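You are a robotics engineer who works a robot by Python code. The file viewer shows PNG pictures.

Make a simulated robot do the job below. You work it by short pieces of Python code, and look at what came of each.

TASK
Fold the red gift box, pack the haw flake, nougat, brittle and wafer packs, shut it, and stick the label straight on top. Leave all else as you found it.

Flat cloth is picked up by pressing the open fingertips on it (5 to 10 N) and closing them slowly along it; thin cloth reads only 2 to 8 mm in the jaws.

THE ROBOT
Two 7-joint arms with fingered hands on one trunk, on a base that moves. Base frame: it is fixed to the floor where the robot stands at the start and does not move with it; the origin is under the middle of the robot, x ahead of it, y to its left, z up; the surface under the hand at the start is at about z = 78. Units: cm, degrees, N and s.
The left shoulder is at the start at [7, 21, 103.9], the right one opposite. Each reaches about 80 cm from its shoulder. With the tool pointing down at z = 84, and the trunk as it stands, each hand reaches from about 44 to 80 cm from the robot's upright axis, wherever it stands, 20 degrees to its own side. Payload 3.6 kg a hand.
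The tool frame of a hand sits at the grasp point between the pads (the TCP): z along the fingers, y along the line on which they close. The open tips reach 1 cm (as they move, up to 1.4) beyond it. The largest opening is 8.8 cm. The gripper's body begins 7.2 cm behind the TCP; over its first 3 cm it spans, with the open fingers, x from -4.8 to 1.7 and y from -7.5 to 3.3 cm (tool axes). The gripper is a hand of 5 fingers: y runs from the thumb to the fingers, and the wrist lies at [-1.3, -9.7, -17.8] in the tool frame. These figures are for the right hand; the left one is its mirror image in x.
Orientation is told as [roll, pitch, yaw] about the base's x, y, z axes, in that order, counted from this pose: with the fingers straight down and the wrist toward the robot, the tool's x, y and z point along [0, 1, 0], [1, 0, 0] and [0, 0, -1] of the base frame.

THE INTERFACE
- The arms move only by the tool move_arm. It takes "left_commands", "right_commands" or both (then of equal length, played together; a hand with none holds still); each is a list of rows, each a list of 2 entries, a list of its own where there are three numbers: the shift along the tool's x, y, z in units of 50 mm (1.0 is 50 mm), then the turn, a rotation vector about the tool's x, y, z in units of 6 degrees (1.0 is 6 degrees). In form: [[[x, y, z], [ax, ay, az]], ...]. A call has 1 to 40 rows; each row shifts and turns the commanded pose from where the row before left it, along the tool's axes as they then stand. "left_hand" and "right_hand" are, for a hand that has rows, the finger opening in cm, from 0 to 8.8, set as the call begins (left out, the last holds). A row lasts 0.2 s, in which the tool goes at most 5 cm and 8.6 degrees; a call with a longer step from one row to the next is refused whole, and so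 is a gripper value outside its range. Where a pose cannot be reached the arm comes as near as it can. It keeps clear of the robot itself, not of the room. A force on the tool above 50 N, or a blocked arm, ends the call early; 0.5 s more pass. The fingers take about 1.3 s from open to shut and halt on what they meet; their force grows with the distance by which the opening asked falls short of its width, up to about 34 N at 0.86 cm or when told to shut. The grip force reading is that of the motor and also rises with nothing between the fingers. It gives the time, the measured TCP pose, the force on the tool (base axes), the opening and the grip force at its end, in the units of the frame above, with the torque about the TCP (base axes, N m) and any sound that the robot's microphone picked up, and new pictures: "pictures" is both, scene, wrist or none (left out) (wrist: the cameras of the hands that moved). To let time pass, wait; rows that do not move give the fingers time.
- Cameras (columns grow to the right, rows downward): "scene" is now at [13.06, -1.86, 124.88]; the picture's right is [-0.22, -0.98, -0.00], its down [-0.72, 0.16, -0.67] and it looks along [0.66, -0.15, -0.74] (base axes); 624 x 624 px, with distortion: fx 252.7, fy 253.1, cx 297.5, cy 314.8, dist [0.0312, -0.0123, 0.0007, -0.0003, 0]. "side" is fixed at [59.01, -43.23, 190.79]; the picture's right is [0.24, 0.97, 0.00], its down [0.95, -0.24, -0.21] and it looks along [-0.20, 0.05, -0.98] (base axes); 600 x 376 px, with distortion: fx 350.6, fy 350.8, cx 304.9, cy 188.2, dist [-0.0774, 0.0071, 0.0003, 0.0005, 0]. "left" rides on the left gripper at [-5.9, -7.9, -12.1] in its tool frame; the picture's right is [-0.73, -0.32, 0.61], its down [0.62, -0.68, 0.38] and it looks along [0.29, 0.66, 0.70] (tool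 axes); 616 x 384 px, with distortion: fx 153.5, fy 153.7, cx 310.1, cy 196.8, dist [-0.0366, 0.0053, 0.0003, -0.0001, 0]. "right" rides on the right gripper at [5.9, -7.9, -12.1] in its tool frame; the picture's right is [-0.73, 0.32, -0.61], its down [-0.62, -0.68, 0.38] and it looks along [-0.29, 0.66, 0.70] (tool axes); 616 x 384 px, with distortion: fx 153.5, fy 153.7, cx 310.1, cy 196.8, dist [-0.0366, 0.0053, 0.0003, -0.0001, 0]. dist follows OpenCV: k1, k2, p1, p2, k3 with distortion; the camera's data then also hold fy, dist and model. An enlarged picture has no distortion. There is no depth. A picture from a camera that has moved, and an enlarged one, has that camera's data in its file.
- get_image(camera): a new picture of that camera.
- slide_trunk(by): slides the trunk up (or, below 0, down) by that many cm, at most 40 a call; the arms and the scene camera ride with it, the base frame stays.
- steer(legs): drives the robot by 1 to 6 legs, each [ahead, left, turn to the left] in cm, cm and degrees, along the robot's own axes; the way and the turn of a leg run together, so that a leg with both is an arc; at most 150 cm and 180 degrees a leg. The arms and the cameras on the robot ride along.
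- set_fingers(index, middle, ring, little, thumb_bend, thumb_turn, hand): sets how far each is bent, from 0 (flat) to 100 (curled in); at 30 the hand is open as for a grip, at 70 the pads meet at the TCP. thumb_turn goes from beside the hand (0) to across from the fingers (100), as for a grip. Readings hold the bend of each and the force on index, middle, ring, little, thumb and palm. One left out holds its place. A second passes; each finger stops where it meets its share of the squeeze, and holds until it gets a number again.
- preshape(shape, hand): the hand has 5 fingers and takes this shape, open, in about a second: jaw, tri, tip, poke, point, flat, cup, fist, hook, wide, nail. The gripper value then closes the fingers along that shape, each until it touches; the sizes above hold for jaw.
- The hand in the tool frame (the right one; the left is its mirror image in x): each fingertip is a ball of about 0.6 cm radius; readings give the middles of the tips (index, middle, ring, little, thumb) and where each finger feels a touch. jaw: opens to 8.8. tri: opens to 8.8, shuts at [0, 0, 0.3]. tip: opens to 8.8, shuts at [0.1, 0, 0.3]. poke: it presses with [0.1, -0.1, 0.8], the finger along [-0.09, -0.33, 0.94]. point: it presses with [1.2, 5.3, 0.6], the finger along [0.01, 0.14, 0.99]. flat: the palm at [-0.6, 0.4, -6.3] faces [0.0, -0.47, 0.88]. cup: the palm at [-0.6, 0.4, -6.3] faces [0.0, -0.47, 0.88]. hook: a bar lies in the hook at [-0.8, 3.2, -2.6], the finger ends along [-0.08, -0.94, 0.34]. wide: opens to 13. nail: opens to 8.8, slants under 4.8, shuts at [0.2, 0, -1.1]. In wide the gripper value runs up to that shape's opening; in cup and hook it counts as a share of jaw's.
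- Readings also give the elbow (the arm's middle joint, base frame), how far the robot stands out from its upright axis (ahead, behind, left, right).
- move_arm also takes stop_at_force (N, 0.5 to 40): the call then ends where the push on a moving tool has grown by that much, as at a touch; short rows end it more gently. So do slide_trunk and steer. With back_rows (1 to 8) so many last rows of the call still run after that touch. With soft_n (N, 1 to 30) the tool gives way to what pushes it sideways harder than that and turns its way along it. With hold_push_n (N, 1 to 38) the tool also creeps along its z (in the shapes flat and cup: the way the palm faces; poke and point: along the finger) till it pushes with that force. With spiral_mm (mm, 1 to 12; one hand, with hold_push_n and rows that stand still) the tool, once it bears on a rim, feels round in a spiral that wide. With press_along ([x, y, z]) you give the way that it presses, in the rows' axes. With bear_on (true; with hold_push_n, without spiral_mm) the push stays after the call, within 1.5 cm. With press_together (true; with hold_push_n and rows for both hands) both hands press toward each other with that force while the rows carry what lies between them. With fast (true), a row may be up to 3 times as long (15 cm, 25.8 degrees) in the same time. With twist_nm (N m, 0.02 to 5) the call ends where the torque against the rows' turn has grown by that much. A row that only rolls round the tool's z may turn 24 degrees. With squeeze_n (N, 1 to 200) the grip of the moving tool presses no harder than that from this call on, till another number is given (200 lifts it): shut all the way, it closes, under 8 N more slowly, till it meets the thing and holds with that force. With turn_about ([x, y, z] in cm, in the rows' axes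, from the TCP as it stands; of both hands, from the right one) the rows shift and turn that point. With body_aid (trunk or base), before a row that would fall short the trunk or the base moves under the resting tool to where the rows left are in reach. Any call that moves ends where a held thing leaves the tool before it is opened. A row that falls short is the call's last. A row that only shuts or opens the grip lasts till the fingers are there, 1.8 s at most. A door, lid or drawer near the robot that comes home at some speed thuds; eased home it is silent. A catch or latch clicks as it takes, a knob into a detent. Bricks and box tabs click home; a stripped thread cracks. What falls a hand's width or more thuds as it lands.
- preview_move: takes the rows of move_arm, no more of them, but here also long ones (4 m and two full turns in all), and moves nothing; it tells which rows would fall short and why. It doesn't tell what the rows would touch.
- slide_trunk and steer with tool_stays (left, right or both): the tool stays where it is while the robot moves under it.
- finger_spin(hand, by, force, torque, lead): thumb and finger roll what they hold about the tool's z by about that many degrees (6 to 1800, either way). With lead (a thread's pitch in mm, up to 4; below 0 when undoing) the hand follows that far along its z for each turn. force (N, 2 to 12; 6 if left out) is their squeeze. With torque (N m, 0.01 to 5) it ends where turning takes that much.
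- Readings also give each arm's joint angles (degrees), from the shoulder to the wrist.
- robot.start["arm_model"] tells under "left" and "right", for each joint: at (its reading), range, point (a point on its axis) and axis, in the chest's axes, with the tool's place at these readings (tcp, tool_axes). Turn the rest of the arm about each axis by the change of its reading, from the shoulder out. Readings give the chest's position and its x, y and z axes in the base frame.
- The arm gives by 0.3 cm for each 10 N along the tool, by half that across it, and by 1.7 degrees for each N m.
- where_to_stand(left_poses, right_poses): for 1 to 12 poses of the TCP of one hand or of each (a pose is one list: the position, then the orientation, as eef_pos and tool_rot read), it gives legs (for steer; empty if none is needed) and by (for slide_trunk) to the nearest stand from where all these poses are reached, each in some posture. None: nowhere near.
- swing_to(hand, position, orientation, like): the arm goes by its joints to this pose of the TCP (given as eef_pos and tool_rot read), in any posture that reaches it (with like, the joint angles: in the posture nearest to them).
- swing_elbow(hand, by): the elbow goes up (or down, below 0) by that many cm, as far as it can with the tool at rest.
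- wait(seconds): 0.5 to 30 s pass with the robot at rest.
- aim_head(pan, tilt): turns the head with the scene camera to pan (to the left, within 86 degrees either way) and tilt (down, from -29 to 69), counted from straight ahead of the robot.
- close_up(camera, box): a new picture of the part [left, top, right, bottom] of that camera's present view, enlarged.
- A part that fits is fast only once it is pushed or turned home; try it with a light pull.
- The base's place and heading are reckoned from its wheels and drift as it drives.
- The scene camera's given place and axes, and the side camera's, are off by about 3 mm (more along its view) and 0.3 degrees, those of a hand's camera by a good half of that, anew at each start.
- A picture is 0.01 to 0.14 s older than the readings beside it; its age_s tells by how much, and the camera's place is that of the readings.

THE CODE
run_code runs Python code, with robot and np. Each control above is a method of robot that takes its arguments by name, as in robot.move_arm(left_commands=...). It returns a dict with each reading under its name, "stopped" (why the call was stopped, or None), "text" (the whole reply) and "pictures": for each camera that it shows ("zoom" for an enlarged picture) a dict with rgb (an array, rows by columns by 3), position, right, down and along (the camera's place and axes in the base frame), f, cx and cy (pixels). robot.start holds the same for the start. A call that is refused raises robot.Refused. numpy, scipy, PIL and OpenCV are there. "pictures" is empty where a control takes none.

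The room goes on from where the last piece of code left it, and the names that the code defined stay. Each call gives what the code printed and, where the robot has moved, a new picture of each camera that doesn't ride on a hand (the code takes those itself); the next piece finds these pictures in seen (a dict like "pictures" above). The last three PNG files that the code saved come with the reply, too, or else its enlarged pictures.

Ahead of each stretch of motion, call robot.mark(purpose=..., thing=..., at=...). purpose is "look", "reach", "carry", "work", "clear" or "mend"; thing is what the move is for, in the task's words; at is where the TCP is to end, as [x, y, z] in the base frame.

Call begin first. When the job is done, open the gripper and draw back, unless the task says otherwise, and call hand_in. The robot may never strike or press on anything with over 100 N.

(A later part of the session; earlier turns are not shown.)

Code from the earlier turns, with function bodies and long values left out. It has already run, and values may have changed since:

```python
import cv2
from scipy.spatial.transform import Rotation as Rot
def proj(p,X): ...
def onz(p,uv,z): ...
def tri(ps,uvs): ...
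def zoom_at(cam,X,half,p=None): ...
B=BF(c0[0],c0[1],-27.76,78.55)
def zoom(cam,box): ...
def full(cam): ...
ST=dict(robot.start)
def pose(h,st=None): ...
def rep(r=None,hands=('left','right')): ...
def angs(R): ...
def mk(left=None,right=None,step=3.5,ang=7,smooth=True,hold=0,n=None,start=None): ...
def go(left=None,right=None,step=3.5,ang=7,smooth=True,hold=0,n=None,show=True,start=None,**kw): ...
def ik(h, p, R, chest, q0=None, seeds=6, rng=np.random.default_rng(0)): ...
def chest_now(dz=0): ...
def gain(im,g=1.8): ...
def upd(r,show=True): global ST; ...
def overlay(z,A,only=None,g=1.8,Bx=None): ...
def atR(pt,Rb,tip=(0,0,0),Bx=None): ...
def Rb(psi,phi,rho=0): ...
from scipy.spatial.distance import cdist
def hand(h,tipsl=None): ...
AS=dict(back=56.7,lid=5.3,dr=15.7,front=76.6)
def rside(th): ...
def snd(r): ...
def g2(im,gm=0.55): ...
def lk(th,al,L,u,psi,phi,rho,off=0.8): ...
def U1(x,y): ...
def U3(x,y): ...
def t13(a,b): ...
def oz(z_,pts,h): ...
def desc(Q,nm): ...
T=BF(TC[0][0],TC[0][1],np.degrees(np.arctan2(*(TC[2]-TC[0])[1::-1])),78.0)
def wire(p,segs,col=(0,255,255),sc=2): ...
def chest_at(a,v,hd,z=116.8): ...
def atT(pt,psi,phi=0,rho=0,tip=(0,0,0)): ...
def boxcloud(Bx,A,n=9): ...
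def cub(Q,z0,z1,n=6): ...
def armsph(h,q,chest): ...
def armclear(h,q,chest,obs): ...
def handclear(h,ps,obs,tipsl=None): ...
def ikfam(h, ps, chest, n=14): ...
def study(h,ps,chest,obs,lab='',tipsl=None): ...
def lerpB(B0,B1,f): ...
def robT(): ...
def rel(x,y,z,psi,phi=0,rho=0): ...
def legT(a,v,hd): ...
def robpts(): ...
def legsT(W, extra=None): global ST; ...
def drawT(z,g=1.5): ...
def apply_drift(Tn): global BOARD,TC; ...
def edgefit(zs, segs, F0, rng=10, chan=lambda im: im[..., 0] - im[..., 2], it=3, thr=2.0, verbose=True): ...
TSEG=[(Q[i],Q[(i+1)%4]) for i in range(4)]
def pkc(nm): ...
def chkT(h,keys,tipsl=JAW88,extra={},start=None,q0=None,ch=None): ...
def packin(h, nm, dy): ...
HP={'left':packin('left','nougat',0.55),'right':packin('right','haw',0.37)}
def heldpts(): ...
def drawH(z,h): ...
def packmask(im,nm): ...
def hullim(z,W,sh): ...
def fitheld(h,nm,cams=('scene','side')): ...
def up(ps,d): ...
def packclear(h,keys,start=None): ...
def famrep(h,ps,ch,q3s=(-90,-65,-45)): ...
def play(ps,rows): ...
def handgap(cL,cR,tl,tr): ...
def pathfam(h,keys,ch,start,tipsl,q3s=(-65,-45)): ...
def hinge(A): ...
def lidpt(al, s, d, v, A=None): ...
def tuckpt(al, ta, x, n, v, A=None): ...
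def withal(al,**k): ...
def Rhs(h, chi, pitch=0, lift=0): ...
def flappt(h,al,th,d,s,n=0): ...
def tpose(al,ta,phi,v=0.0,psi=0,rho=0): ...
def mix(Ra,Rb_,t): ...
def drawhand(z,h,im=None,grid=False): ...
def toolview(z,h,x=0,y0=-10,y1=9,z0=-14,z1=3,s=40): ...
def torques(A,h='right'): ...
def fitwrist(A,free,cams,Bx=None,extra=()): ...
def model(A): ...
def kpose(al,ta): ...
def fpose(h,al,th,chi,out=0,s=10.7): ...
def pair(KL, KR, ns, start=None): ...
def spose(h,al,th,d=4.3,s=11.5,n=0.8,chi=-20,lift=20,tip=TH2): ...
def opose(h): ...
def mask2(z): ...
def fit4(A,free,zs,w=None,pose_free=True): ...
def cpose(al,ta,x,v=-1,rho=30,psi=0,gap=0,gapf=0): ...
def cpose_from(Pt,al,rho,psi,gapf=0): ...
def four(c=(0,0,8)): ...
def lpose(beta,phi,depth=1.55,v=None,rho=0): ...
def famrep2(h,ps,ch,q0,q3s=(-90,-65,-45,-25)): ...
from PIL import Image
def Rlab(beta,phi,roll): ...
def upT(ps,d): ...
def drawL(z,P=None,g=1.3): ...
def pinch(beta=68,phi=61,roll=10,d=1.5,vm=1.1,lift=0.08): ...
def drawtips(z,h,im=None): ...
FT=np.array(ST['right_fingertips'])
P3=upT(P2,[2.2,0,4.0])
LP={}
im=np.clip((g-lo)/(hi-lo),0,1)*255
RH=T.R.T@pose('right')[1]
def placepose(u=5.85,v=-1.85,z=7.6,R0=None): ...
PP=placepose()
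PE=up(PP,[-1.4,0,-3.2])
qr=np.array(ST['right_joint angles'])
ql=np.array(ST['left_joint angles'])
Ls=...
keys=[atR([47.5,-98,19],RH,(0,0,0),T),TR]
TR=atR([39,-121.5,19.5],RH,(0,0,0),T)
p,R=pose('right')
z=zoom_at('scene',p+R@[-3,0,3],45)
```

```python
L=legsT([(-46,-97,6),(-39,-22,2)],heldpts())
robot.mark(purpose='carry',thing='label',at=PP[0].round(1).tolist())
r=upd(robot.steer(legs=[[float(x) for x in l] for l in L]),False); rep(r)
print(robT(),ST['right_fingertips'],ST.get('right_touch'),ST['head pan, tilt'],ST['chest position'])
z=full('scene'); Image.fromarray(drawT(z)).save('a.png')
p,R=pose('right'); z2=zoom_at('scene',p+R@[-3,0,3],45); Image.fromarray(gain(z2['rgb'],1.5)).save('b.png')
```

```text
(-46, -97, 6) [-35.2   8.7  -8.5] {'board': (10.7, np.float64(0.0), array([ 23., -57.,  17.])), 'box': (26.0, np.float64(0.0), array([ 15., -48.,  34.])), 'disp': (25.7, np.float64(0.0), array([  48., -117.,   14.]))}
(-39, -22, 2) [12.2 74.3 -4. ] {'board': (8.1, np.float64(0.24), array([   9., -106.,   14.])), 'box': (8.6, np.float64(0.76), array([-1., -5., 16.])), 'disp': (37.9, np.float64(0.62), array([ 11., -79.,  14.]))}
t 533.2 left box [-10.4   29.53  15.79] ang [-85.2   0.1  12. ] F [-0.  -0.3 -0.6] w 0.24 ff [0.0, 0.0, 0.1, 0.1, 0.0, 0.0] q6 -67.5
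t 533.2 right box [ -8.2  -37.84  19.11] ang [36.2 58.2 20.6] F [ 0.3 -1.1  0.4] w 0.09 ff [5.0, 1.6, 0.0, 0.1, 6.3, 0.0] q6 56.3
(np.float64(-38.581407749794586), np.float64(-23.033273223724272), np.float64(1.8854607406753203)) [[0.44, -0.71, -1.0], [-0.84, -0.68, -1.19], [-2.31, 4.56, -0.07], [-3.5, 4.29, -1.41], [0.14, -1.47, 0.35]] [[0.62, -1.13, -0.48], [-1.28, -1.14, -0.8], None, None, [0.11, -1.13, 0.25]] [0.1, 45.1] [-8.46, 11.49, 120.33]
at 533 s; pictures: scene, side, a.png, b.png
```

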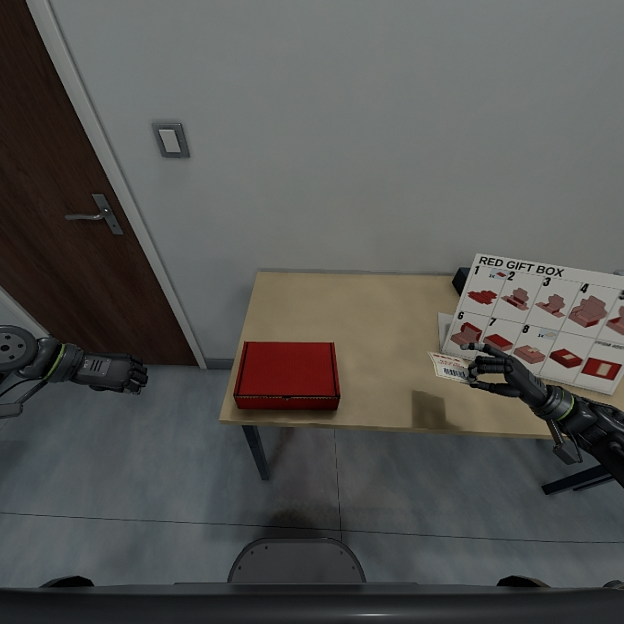

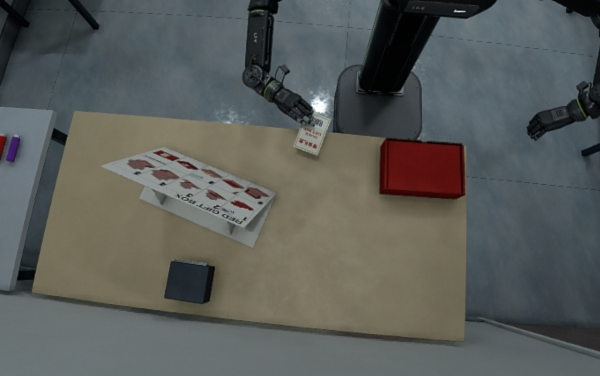

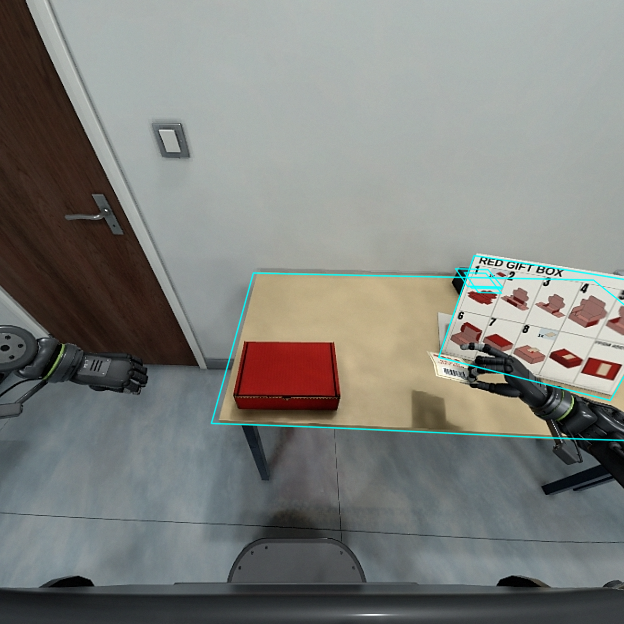

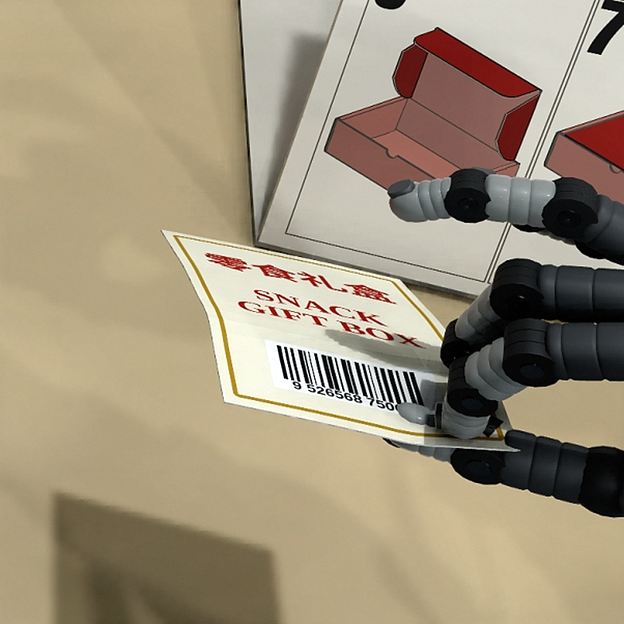

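```python
z=full('scene'); zb=zoom('scene',[170,230,470,530])
Tn=edgefit([z,zb],TSEG[1:],T,rng=14); print(Tn.x-T.x,Tn.y-T.y,Tn.a-T.a); apply_drift(Tn)
Tn=edgefit([z,zb],TSEG[1:],T,rng=6); print(Tn.x-T.x,Tn.y-T.y,Tn.a-T.a); apply_drift(Tn)
print(robT())
zs=zoom_at('scene',B.w([0,0,5]),62); zd=zoom_at('side',B.w([0,0,5]),60)
Image.fromarray(drawT(z)).save('a.png')
```

```text
n 294 med res 0.25 shift [ 0.79 -1.57] yaw -0.16
0.20859440025816411 -1.7438693507553928 -0.15738979050392388
n 294 med res 0.25 shift [-0. -0.] yaw 0.0
-0.0011483160673932957 -0.0008441666297436257 0.00013017987521379837
(np.float64(-39.316343498459425), np.float64(-21.573904726640276), np.float64(2.0427203513040304))
at 533 s; pictures: a.png
```

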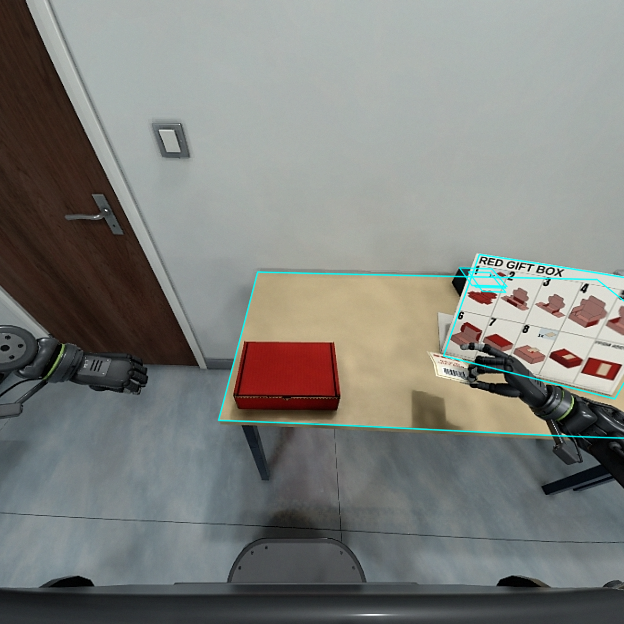

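```python
zs=zoom_at('scene',B.w([0,0,5]),62); zd=zoom_at('side',B.w([0,0,5]),60)
Image.fromarray(overlay(zs,AS,only=['lid','front'])).resize((1248,1248),Image.LANCZOS).save('a.png')
Image.fromarray(overlay(zd,AS,only=['lid','front'])).resize((1200,752),Image.LANCZOS).save('b.png')
print(model(AS)['lid'].round(2))
def drawLab(z,g=1.4):
    p,R=pose('right'); im=gain(z['rgb'],g).copy(); q=proj(z,HP['right'][:6]@R.T+p)
    cv2.polylines(im,[np.round(q*16).astype(np.int32)],True,(0,255,255),1,cv2.LINE_AA,4); return im
p,R=pose('right'); z2=zoom_at('scene',p+R@[-3,0,3],45); z3=zoom_at('right',p+R@[-3,0,3],110); z4=zoom_at('side',p+R@[-3,0,3],45)
im=np.zeros((768,1240,3),np.uint8); im[:624,:624]=drawLab(z2); im[:384,624:]=drawLab(z3); im[384:760,624:1224]=drawLab(z4); Image.fromarray(im).save('c.png')
```

```text
[[  8.02 -11.6    7.45]
 [ -7.73 -11.6    7.28]
 [ -7.73  11.6    7.28]
 [  8.02  11.6    7.45]]
Traceback (most recent call last):
  File "code227", line 9, in <module>
    im=np.zeros((768,1240,3),np.uint8); im[:624,:624]=drawLab(z2); im[:384,624:]=drawLab(z3); im[384:760,624:1224]=drawLab(z4); Image.fromarray(im).save('c.png')
                                                                   ~~^^^^^^^^^^^
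ValueError: could not broadcast input array from shape (385,616,3) into shape (384,616,3)
at 533 s; pictures: a.png, b.png
```

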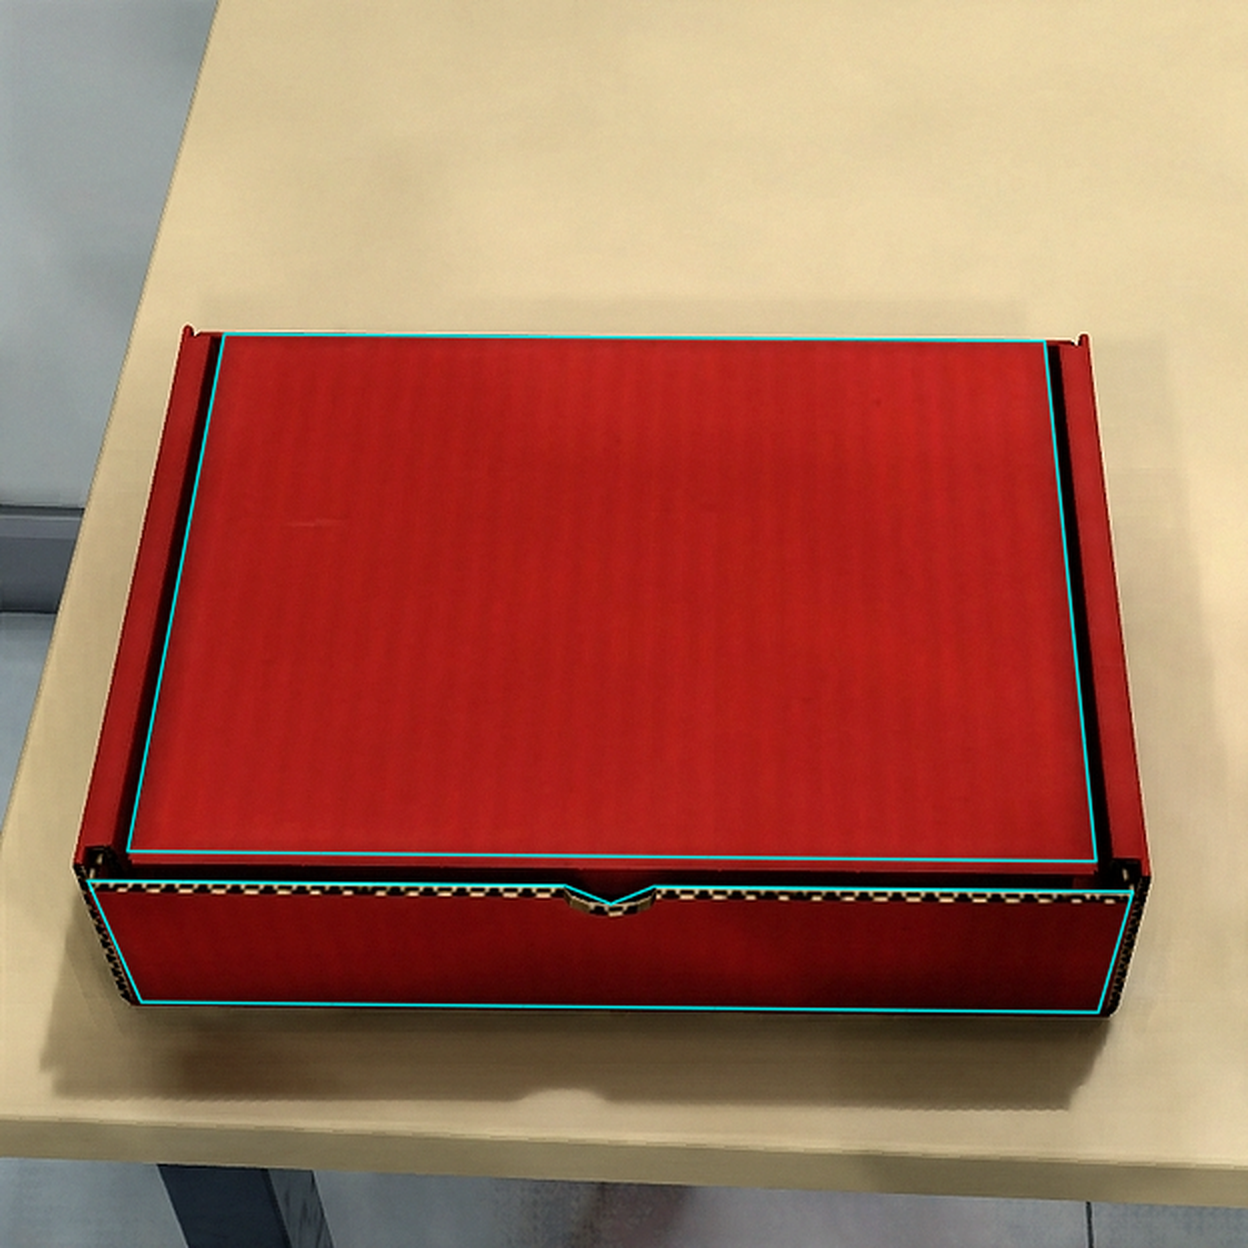

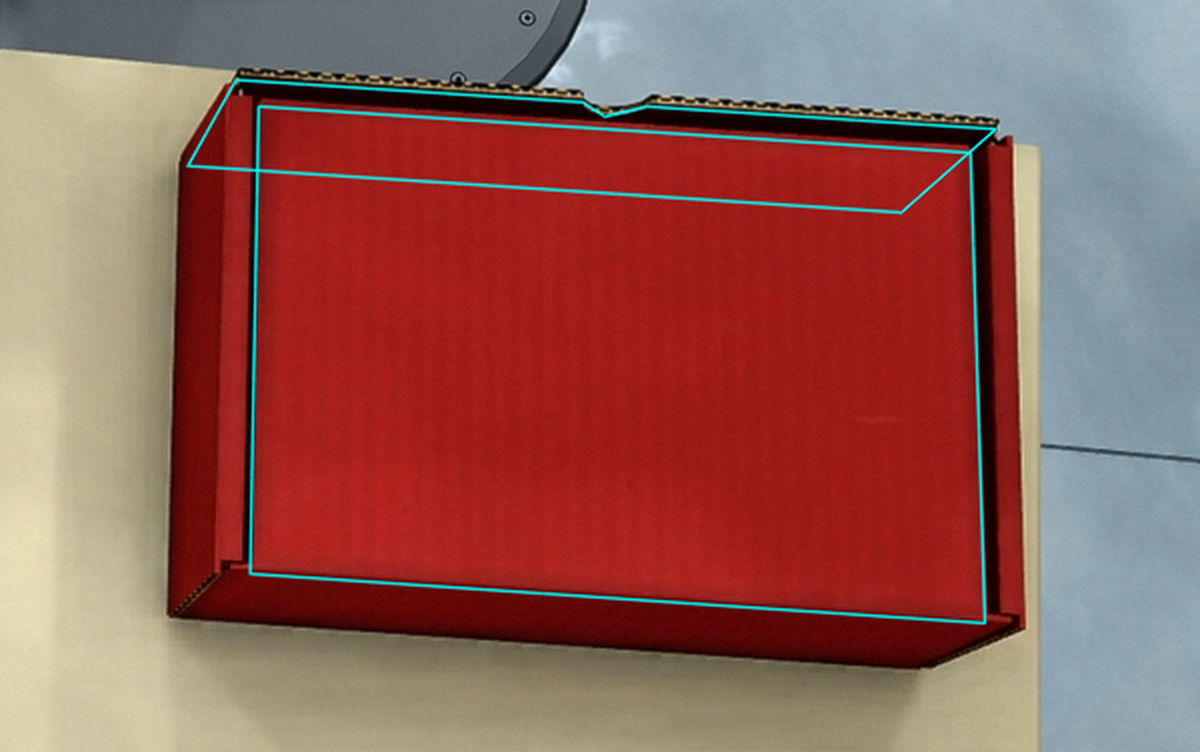

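```python
im=np.zeros((770,1240,3),np.uint8); im[:624,:624]=drawLab(z2); a=drawLab(z3); im[:a.shape[0],624:]=a; a=drawLab(z4); im[388:388+a.shape[0],624:1224]=a; Image.fromarray(im).save('c.png')
def pairclear(pl,pr):
    SL,NL=hand('left'); SR,NR=hand('right'); A=SL[:,:3]@pl[1].T+pl[0]; C=SR[:,:3]@pr[1].T+pr[0]
    D=cdist(A,C)-SL[:,3][:,None]-SR[:,3][None]; i,j=np.unravel_index(D.argmin(),D.shape); return round(float(D[i,j]),1),NL[i],NR[j]
def lidclear(h,ps):
    S,N=hand(h); X=B.b(S[:,:3]@ps[1].T+ps[0]); d=np.linalg.norm(np.maximum(np.abs(X-[0,0,3.7])-[8.4,12.8,3.85],0),axis=1)-S[:,3]
    o={}
    for n,x in zip(N,d): o[n]=min(o.get(n,99),round(float(x),1))
    return dict(sorted(o.items(),key=lambda t:t[1])[:4]),round(float((X[:,2]-S[:,3]).min()+0.2),1)
PP=placepose(); PE=up(PP,[-1.45,0,-3.0])
print(B.b(PE[0]).round(2),lidclear('right',PE))
for i in range(5): print(B.b(PE[0]+PE[1]@np.array(ST['right_fingertips'][i])).round(1),end=' ')
print()
FL_=np.array(ST['left_fingertips'])
def presspose(u,v,psi=-90,phi=0,rho=0,z=7.6):
    R=Rb(psi,phi,rho); W=FL_@R.T; k=W[:,2]<W[:,2].min()+0.2; c=W[k].mean(0); c[2]=W[:,2].min()-0.65
    return atR(np.array([u,v,z])-c,R)
for psi,phi,rho in((-90,0,0),(-90,20,0),(-110,0,0),(-110,15,0),(-90,0,10),(-90,0,-10),(-90,20,10),(-90,20,-10)):
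    ps=presspose(4.1,-1.6,psi,phi,rho); q,e,m=ik('left',*ps,chest_now(),ST['left_joint angles'],seeds=1)
    print(psi,phi,rho,B.b(ps[0]).round(1),pairclear(ps,PE),'e%.1f m%.0f'%(e,m),[round(float(B.b(ps[0]+ps[1]@f)[2]-8.25),2) for f in FL_])
```

```text
[-3.89 -3.19 10.15] ({'thumb2': 0.3, 'thumb3': 0.4, 'thumb1': 1.2, 'middle3': 1.7}, 4.7)
[-4.7 -4.2 10.1] [-3.5 -4.8 10. ] [-0.3 -2.1 13.6] [ 0.4 -3.7 13.8] [-4.4 -3.5  8.7] 
-90 0 0 [ 4.  -1.4  8.5] (1.0, 'index1', 'little2') e0.0 m27 [0.08, 0.07, 0.24, 1.34, 0.0]
-90 20 0 [ 4.  -2.3  8.8] (1.3, 'index1', 'little3') e0.0 m25 [0.58, 0.59, 0.77, 1.87, 0.0]
-110 0 0 [ 4.  -1.4  8.5] (0.2, 'index1', 'little3') e0.0 m16 [0.08, 0.07, 0.24, 1.34, 0.0]
-110 15 0 [ 3.8 -2.3  8.8] (0.6, 'index1', 'little3') e0.0 m10 [0.46, 0.46, 0.64, 1.76, 0.0]
-90 0 10 [ 4.3 -1.7  8.6] (0.3, 'index1', 'little2') e0.0 m33 [0.0, 0.24, 0.64, 1.96, 0.02]
-90 0 -10 [ 3.1 -1.4  8.7] (1.1, 'index1', 'little3') e0.0 m20 [0.33, 0.07, 0.0, 0.85, 0.15]
-90 20 10 [ 4.  -2.3  8.8] (0.4, 'index1', 'little3') e0.0 m33 [0.49, 0.73, 1.13, 2.43, 0.0]
-90 20 -10 [ 4.1 -2.3  8.8] (2.1, 'index1', 'little3') e0.0 m16 [0.68, 0.44, 0.4, 1.27, 0.0]
at 533 s; pictures: c.png
```

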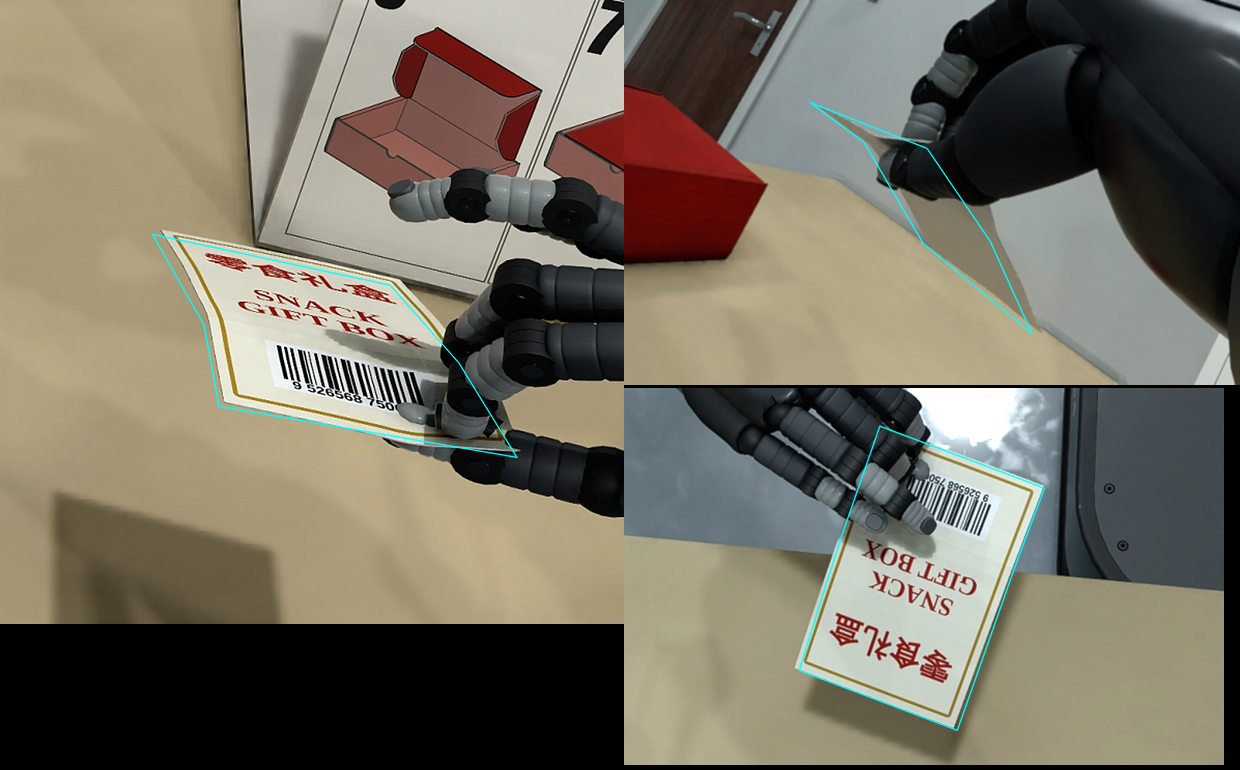

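```python
PP=placepose(); PH=up(PP,[0,0,1.5])
LW=up(presspose(4.1,-1.6,-90,5,-3),[0,8,4.5])
kr=[(up(PP,[-1,-11,4.3])[0],mix(pose('right')[1],PP[1],0.8)),PH]
kl=[LW]
c=mk(left=kl,right=kr,step=3,hold=1); print(robot.preview_move(**c)['text'][:200])
print(pairclear(LW,PH),lidclear('left',LW))
robot.mark(purpose='carry',thing='label',at=PE[0].round(1).tolist())
r=go(left=kl,right=kr,step=3,hold=1)
print(ST['right_fingertips'],ST.get('right_touch'),ST['right_joint angles'],ST['left_joint angles'])
zs=zoom_at('scene',B.w([0,-1.85,9]),45); zd=zoom_at('side',B.w([0,-1.85,9]),45); p,R=pose('right'); zr=zoom_at('right',p+R@[-3,0,3],110); zl=zoom_at('left',B.w([1,-1.85,9]),90)
Image.fromarray(gain(zs['rgb'],1.5)).resize((1248,1248),Image.LANCZOS).save('a.png')
Image.fromarray(gain(zd['rgb'],1.3)).resize((1200,752),Image.LANCZOS).save('b.png')
Image.fromarray(np.vstack([gain(zr['rgb'],1.6),gain(zl['rgb'],1.6)])).resize((1232,2*(zr['rgb'].shape[0]+zl['rgb'].shape[0])),Image.LANCZOS).save('c.png')
```

```text
every row is in reach
left fingertips at the last pose, as now bent (base frame): [[45.0, 2.7, 91.1], [46.4, 2.3, 91.0], [47.7, 1.7, 91.3], [48.9, 1.2, 92.2], [46.0, 4.0, 90.9]]
right fingertips at th
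(4.8, 'index1', 'ring3') ({'thumb3': 4.5, 'middle3': 4.6, 'index3': 4.7, 'ring3': 4.7}, 12.2)
t 536.4 left box [ 3.59  6.42 13.11] ang [-89.8   4.9  -3. ] F [ 0.2 -0.5  0.2] w 0.24 ff [0.1, 0.0, 0.0, 0.1, 0.0, 0.0] q6 -70.4
t 536.4 right box [-2.52 -3.01 14.43] ang [53.6 58.1 20.6] F [-0.1  0.7  0. ] w 0.12 ff [4.8, 1.7, 0.1, 0.0, 5.7, 0.0] q6 32.7
[[0.44, -0.71, -1.0], [-0.84, -0.68, -1.19], [-2.31, 4.56, -0.07], [-3.5, 4.29, -1.41], [0.02, -1.48, 0.39]] [[0.63, -1.21, -0.5], [-1.13, -1.11, -0.81], None, None, [0.04, -1.1, 0.29]] [20.3, 33.8, -42.2, 95.5, -37.8, 32.7, 88.2] [61.1, 32.7, -64.1, 75.9, 100.9, -70.4, -58.2]
at 536 s; pictures: scene, side, a.png, b.png, c.png
```

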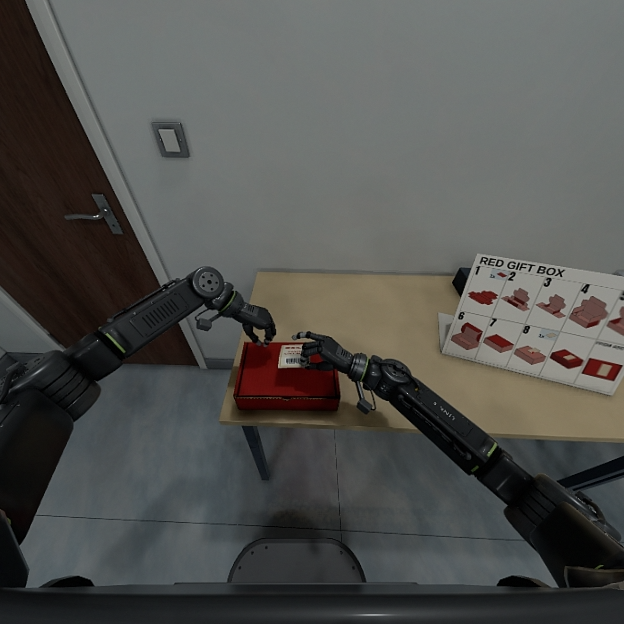

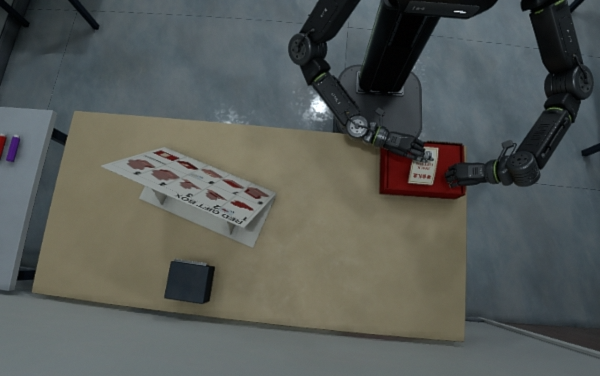

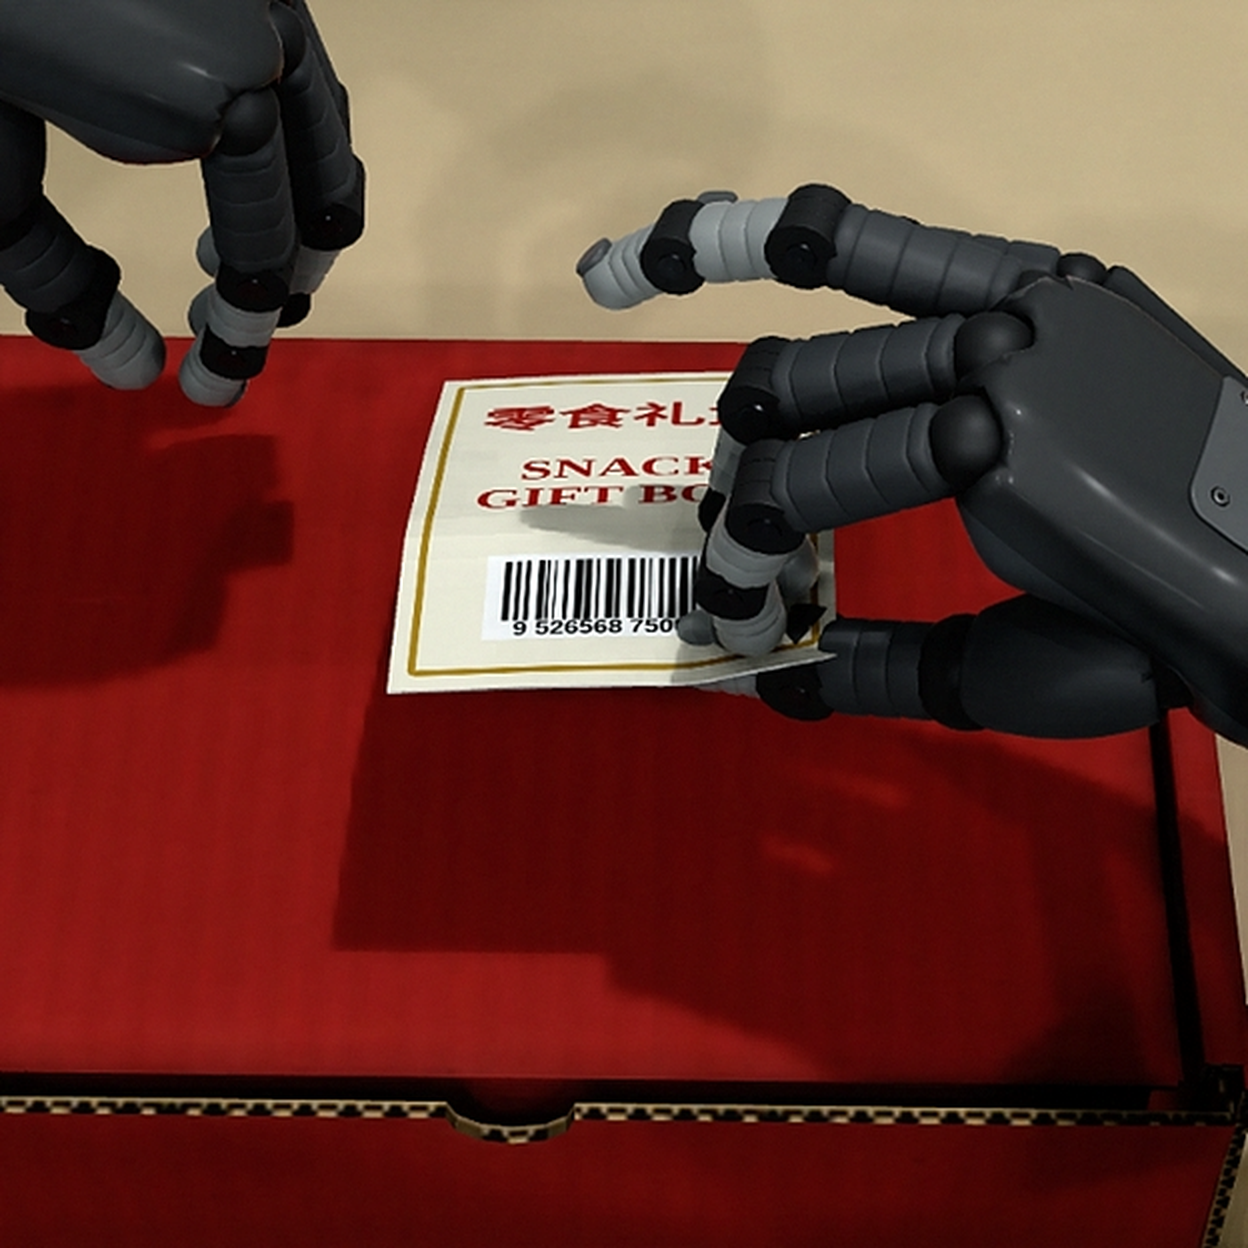

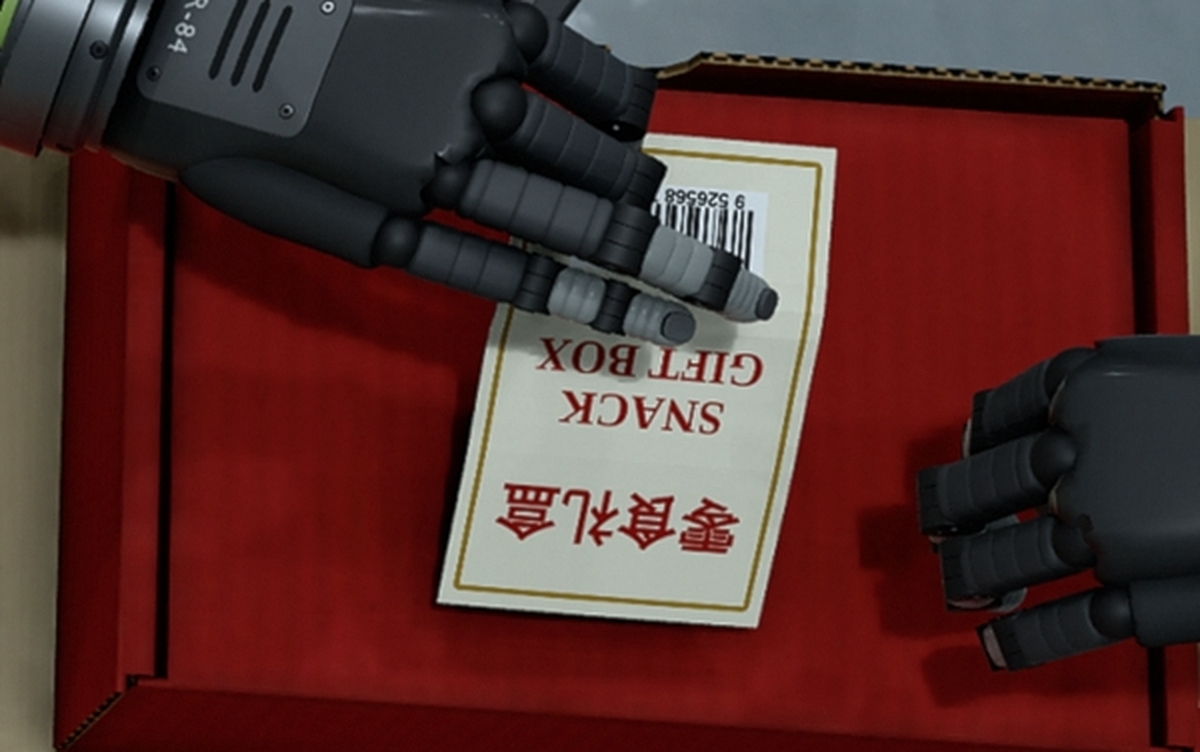

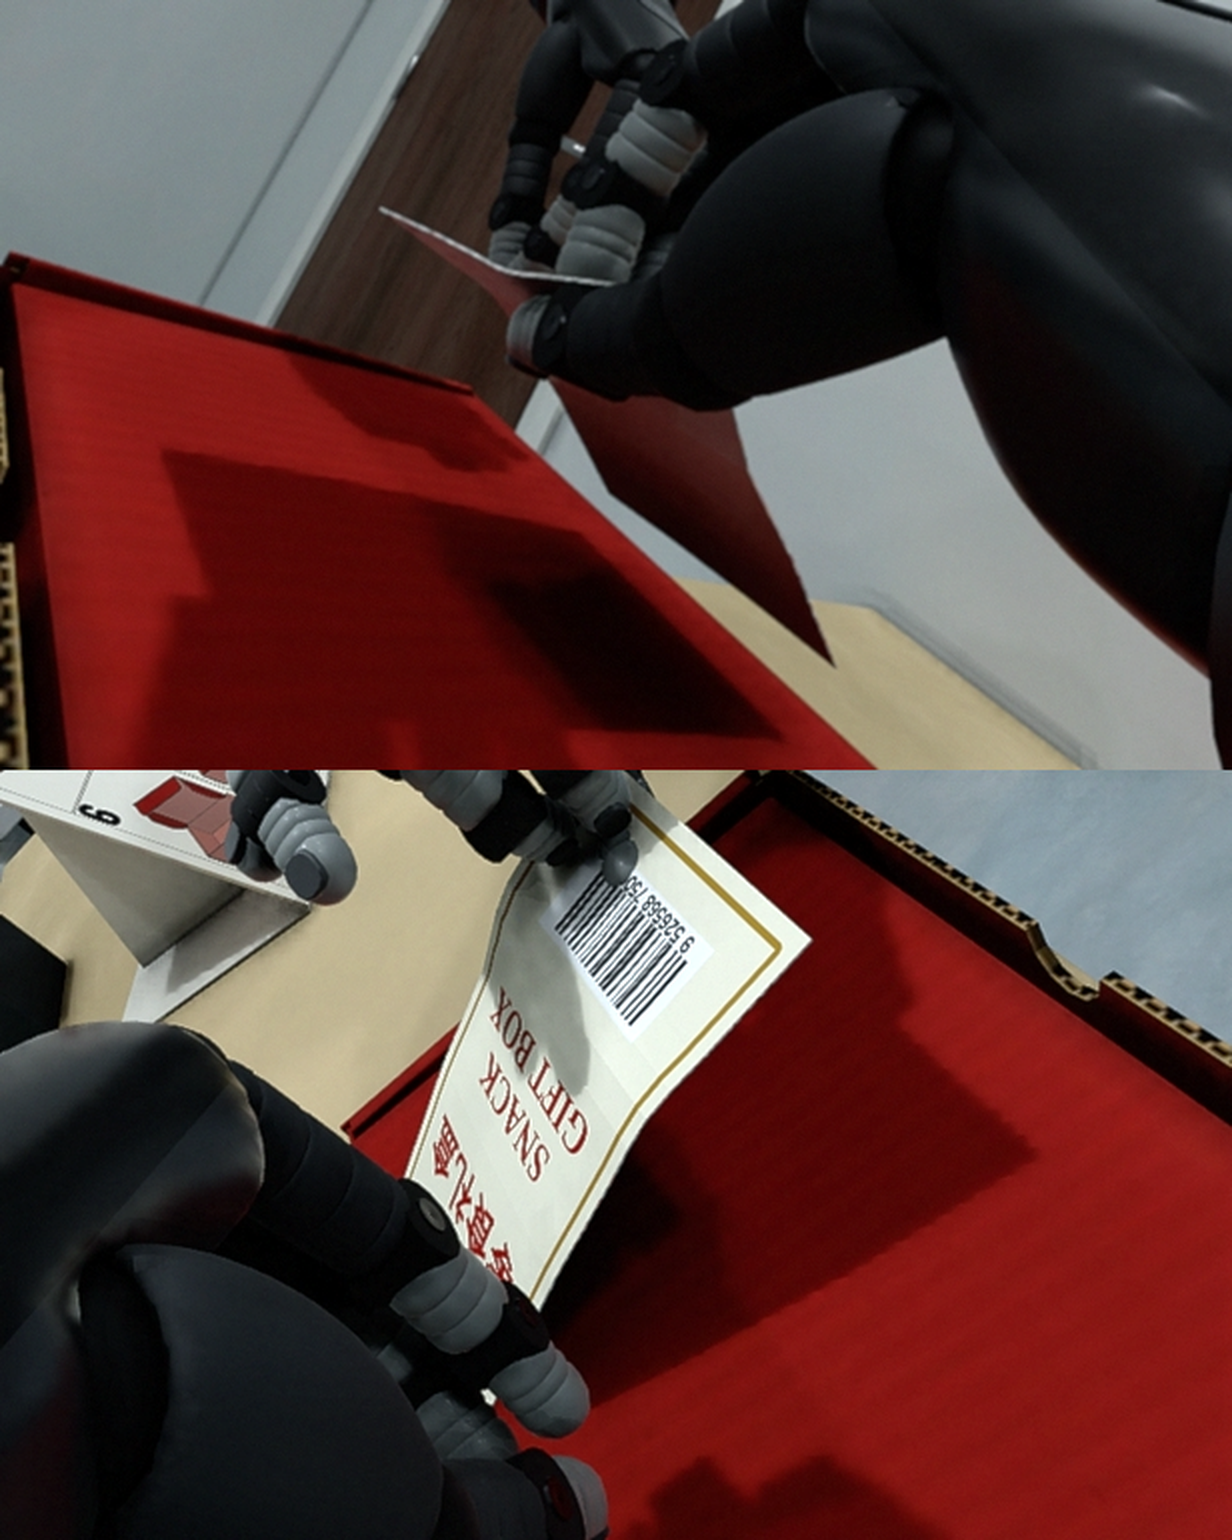

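```python
p,R=pose('right'); LB={}
def h2(x,y): return ((x-0.5)/2,(y-0.5)/2)
for nm,ob in dict(FL=[(zs,h2(387,692)),(zd,h2(836,148)),(zr,h2(380,209)),(zl,h2(811,168))],BL=[(zs,h2(445,381)),(zd,h2(757,627)),(zr,h2(610,492))],BR=[(zd,h2(438,602)),(zr,h2(835,667))],KL=[(zs,h2(404,537)),(zd,h2(824,318)),(zl,h2(655,345))]).items():
    X,e=tri([o[0] for o in ob],[o[1] for o in ob]); LB[nm]=B.b(X); print(nm,B.b(X).round(2),((X-p)@R).round(2),LP[nm].round(2),e)
d=LB['BL']-LB['BR']; print('far edge yaw',np.degrees(np.arctan2(-d[0],d[1])).round(1),'roll',np.degrees(np.arctan2(d[2],d[1])).round(1),np.linalg.norm(d).round(2))
d=LB['BL']-LB['FL']; print('left edge yaw',np.degrees(np.arctan2(d[1],d[0])).round(1))
# side camera alone: far edge and lid's back edge
a=B.b(onz(zd,h2(757,627),B.w(LB['BL'])[2])).ravel(); b=B.b(onz(zd,h2(438,602),B.w(LB['BR'])[2])).ravel(); d=a-b; print(a.round(2),b.round(2),np.degrees(np.arctan2(-d[0],d[1])).round(1))
a=B.b(onz(zd,h2(1150,748),B.w([0,0,7.55])[2])).ravel(); b=B.b(onz(zd,h2(168,678),B.w([0,0,7.55])[2])).ravel(); d=a-b; print(a.round(2),b.round(2),np.degrees(np.arctan2(-d[0],d[1])).round(1))
```

```text
FL [-4.32  2.07 13.47] [3.1  0.78 4.44] [3.28 0.7  4.5 ] [0.02, 0.2, 0.15, 0.16]
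BL [5.88 1.85 8.81] [-7.34 -0.07  8.49] [-7.14 -0.05  8.73] [0.02, 0.16, 0.16]
BR [ 5.84 -5.75  9.2 ] [-9.62 -2.98  1.84] [-9.49 -3.08  2.18] [0.14, 0.14]
KL [-0.64  2.1  12.77] [-0.45  1.35  5.51] [-0.1   1.19  5.51] [0.05, 0.05, 0.01]
far edge yaw -0.3 roll -2.9 7.61
left edge yaw -1.2
[5.78 1.98 8.81] [ 5.79 -5.61  9.2 ] 0.1
[ 7.76 11.68  7.55] [  7.67 -11.52   7.55] -0.2
at 536 s; pictures: none, as the robot has not moved
```

```python
p,R=pose('right'); off=PH[0]-p   # commanded minus measured
cen=B.w((LB['BL']+LB['BR'])/2); dR=Rot.from_rotvec(B.R[:,0]*np.radians(2.6)).as_matrix()
def lay(dz,du): 
    tgt=B.w([5.85+du,-1.9,7.65-dz]); return (tgt+dR@(p-cen),dR@PH[1])
K=[lay(0,0),lay(0.95,-0.46),lay(1.9,-0.76),lay(2.5,-0.86)]
print([B.b(k[0]).round(2) for k in K],off@B.R,lidclear('right',K[-1]))
print(lidclear('right',lay(2.3,-0.84)))
```

```text
[array([-2.54, -3.2 , 13.02]), array([-3.  , -3.2 , 12.07]), array([-3.3 , -3.2 , 11.12]), array([-3.4 , -3.2 , 10.52])] [ 0.08 -0.19  0.22] ({'thumb2': 0.6, 'thumb3': 0.7, 'thumb1': 1.4, 'ring0': 1.6}, 4.2)
({'thumb2': 0.8, 'thumb3': 0.9, 'thumb1': 1.6, 'ring0': 1.7}, 4.4)
at 536 s; pictures: none, as the robot has not moved
```

```python
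r=go(right=K,step=0.6,ang=2,hold=1,start={'right':PH})
print(ST['right_fingertips'],ST.get('right_touch'))
def shots(c=(0,-1.85,8)):
    global zs,zd,zr,zl
    zs=zoom_at('scene',B.w(c),45); zd=zoom_at('side',B.w(c),45); zr=zoom_at('right',B.w(c),110); zl=zoom_at('left',B.w(c),90)
def tgt(z,g=1.5):
    im=gain(z['rgb'],g).copy(); q=proj(z,B.w(np.array([[5.85,1.95,7.58],[5.85,-5.65,7.58],[-5.65,-5.65,7.5],[-5.65,1.95,7.5]])))
    cv2.polylines(im,[np.round(q*16).astype(np.int32)],True,(0,255,255),1,cv2.LINE_AA,4); return im
def save3():
    Image.fromarray(tgt(zs)).resize((936,936),Image.LANCZOS).save('a.png')
    Image.fromarray(tgt(zd,1.3)).resize((1200,752),Image.LANCZOS).save('b.png')
    a=np.vstack([gain(zr['rgb'],1.7),gain(zl['rgb'],1.6)]); Image.fromarray(a).resize((924,int(1.5*a.shape[0])),Image.LANCZOS).save('c.png')
shots(); save3()
```

```text
t 538.5 right box [-3.53 -3.05 10.65] ang [51.  60.5 23.7] F [-0.5  0.  -0.5] w 0.12 ff [4.9, 1.7, 0.0, 0.0, 5.8, 0.0] q6 40.2
[[0.44, -0.71, -1.0], [-0.84, -0.68, -1.19], [-2.31, 4.56, -0.07], [-3.5, 4.29, -1.41], [0.02, -1.48, 0.39]] [[0.55, -1.18, -0.51], [-1.12, -1.23, -0.83], None, None, [0.06, -1.14, 0.28]]
at 539 s; pictures: scene, side, a.png, b.png, c.png
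```

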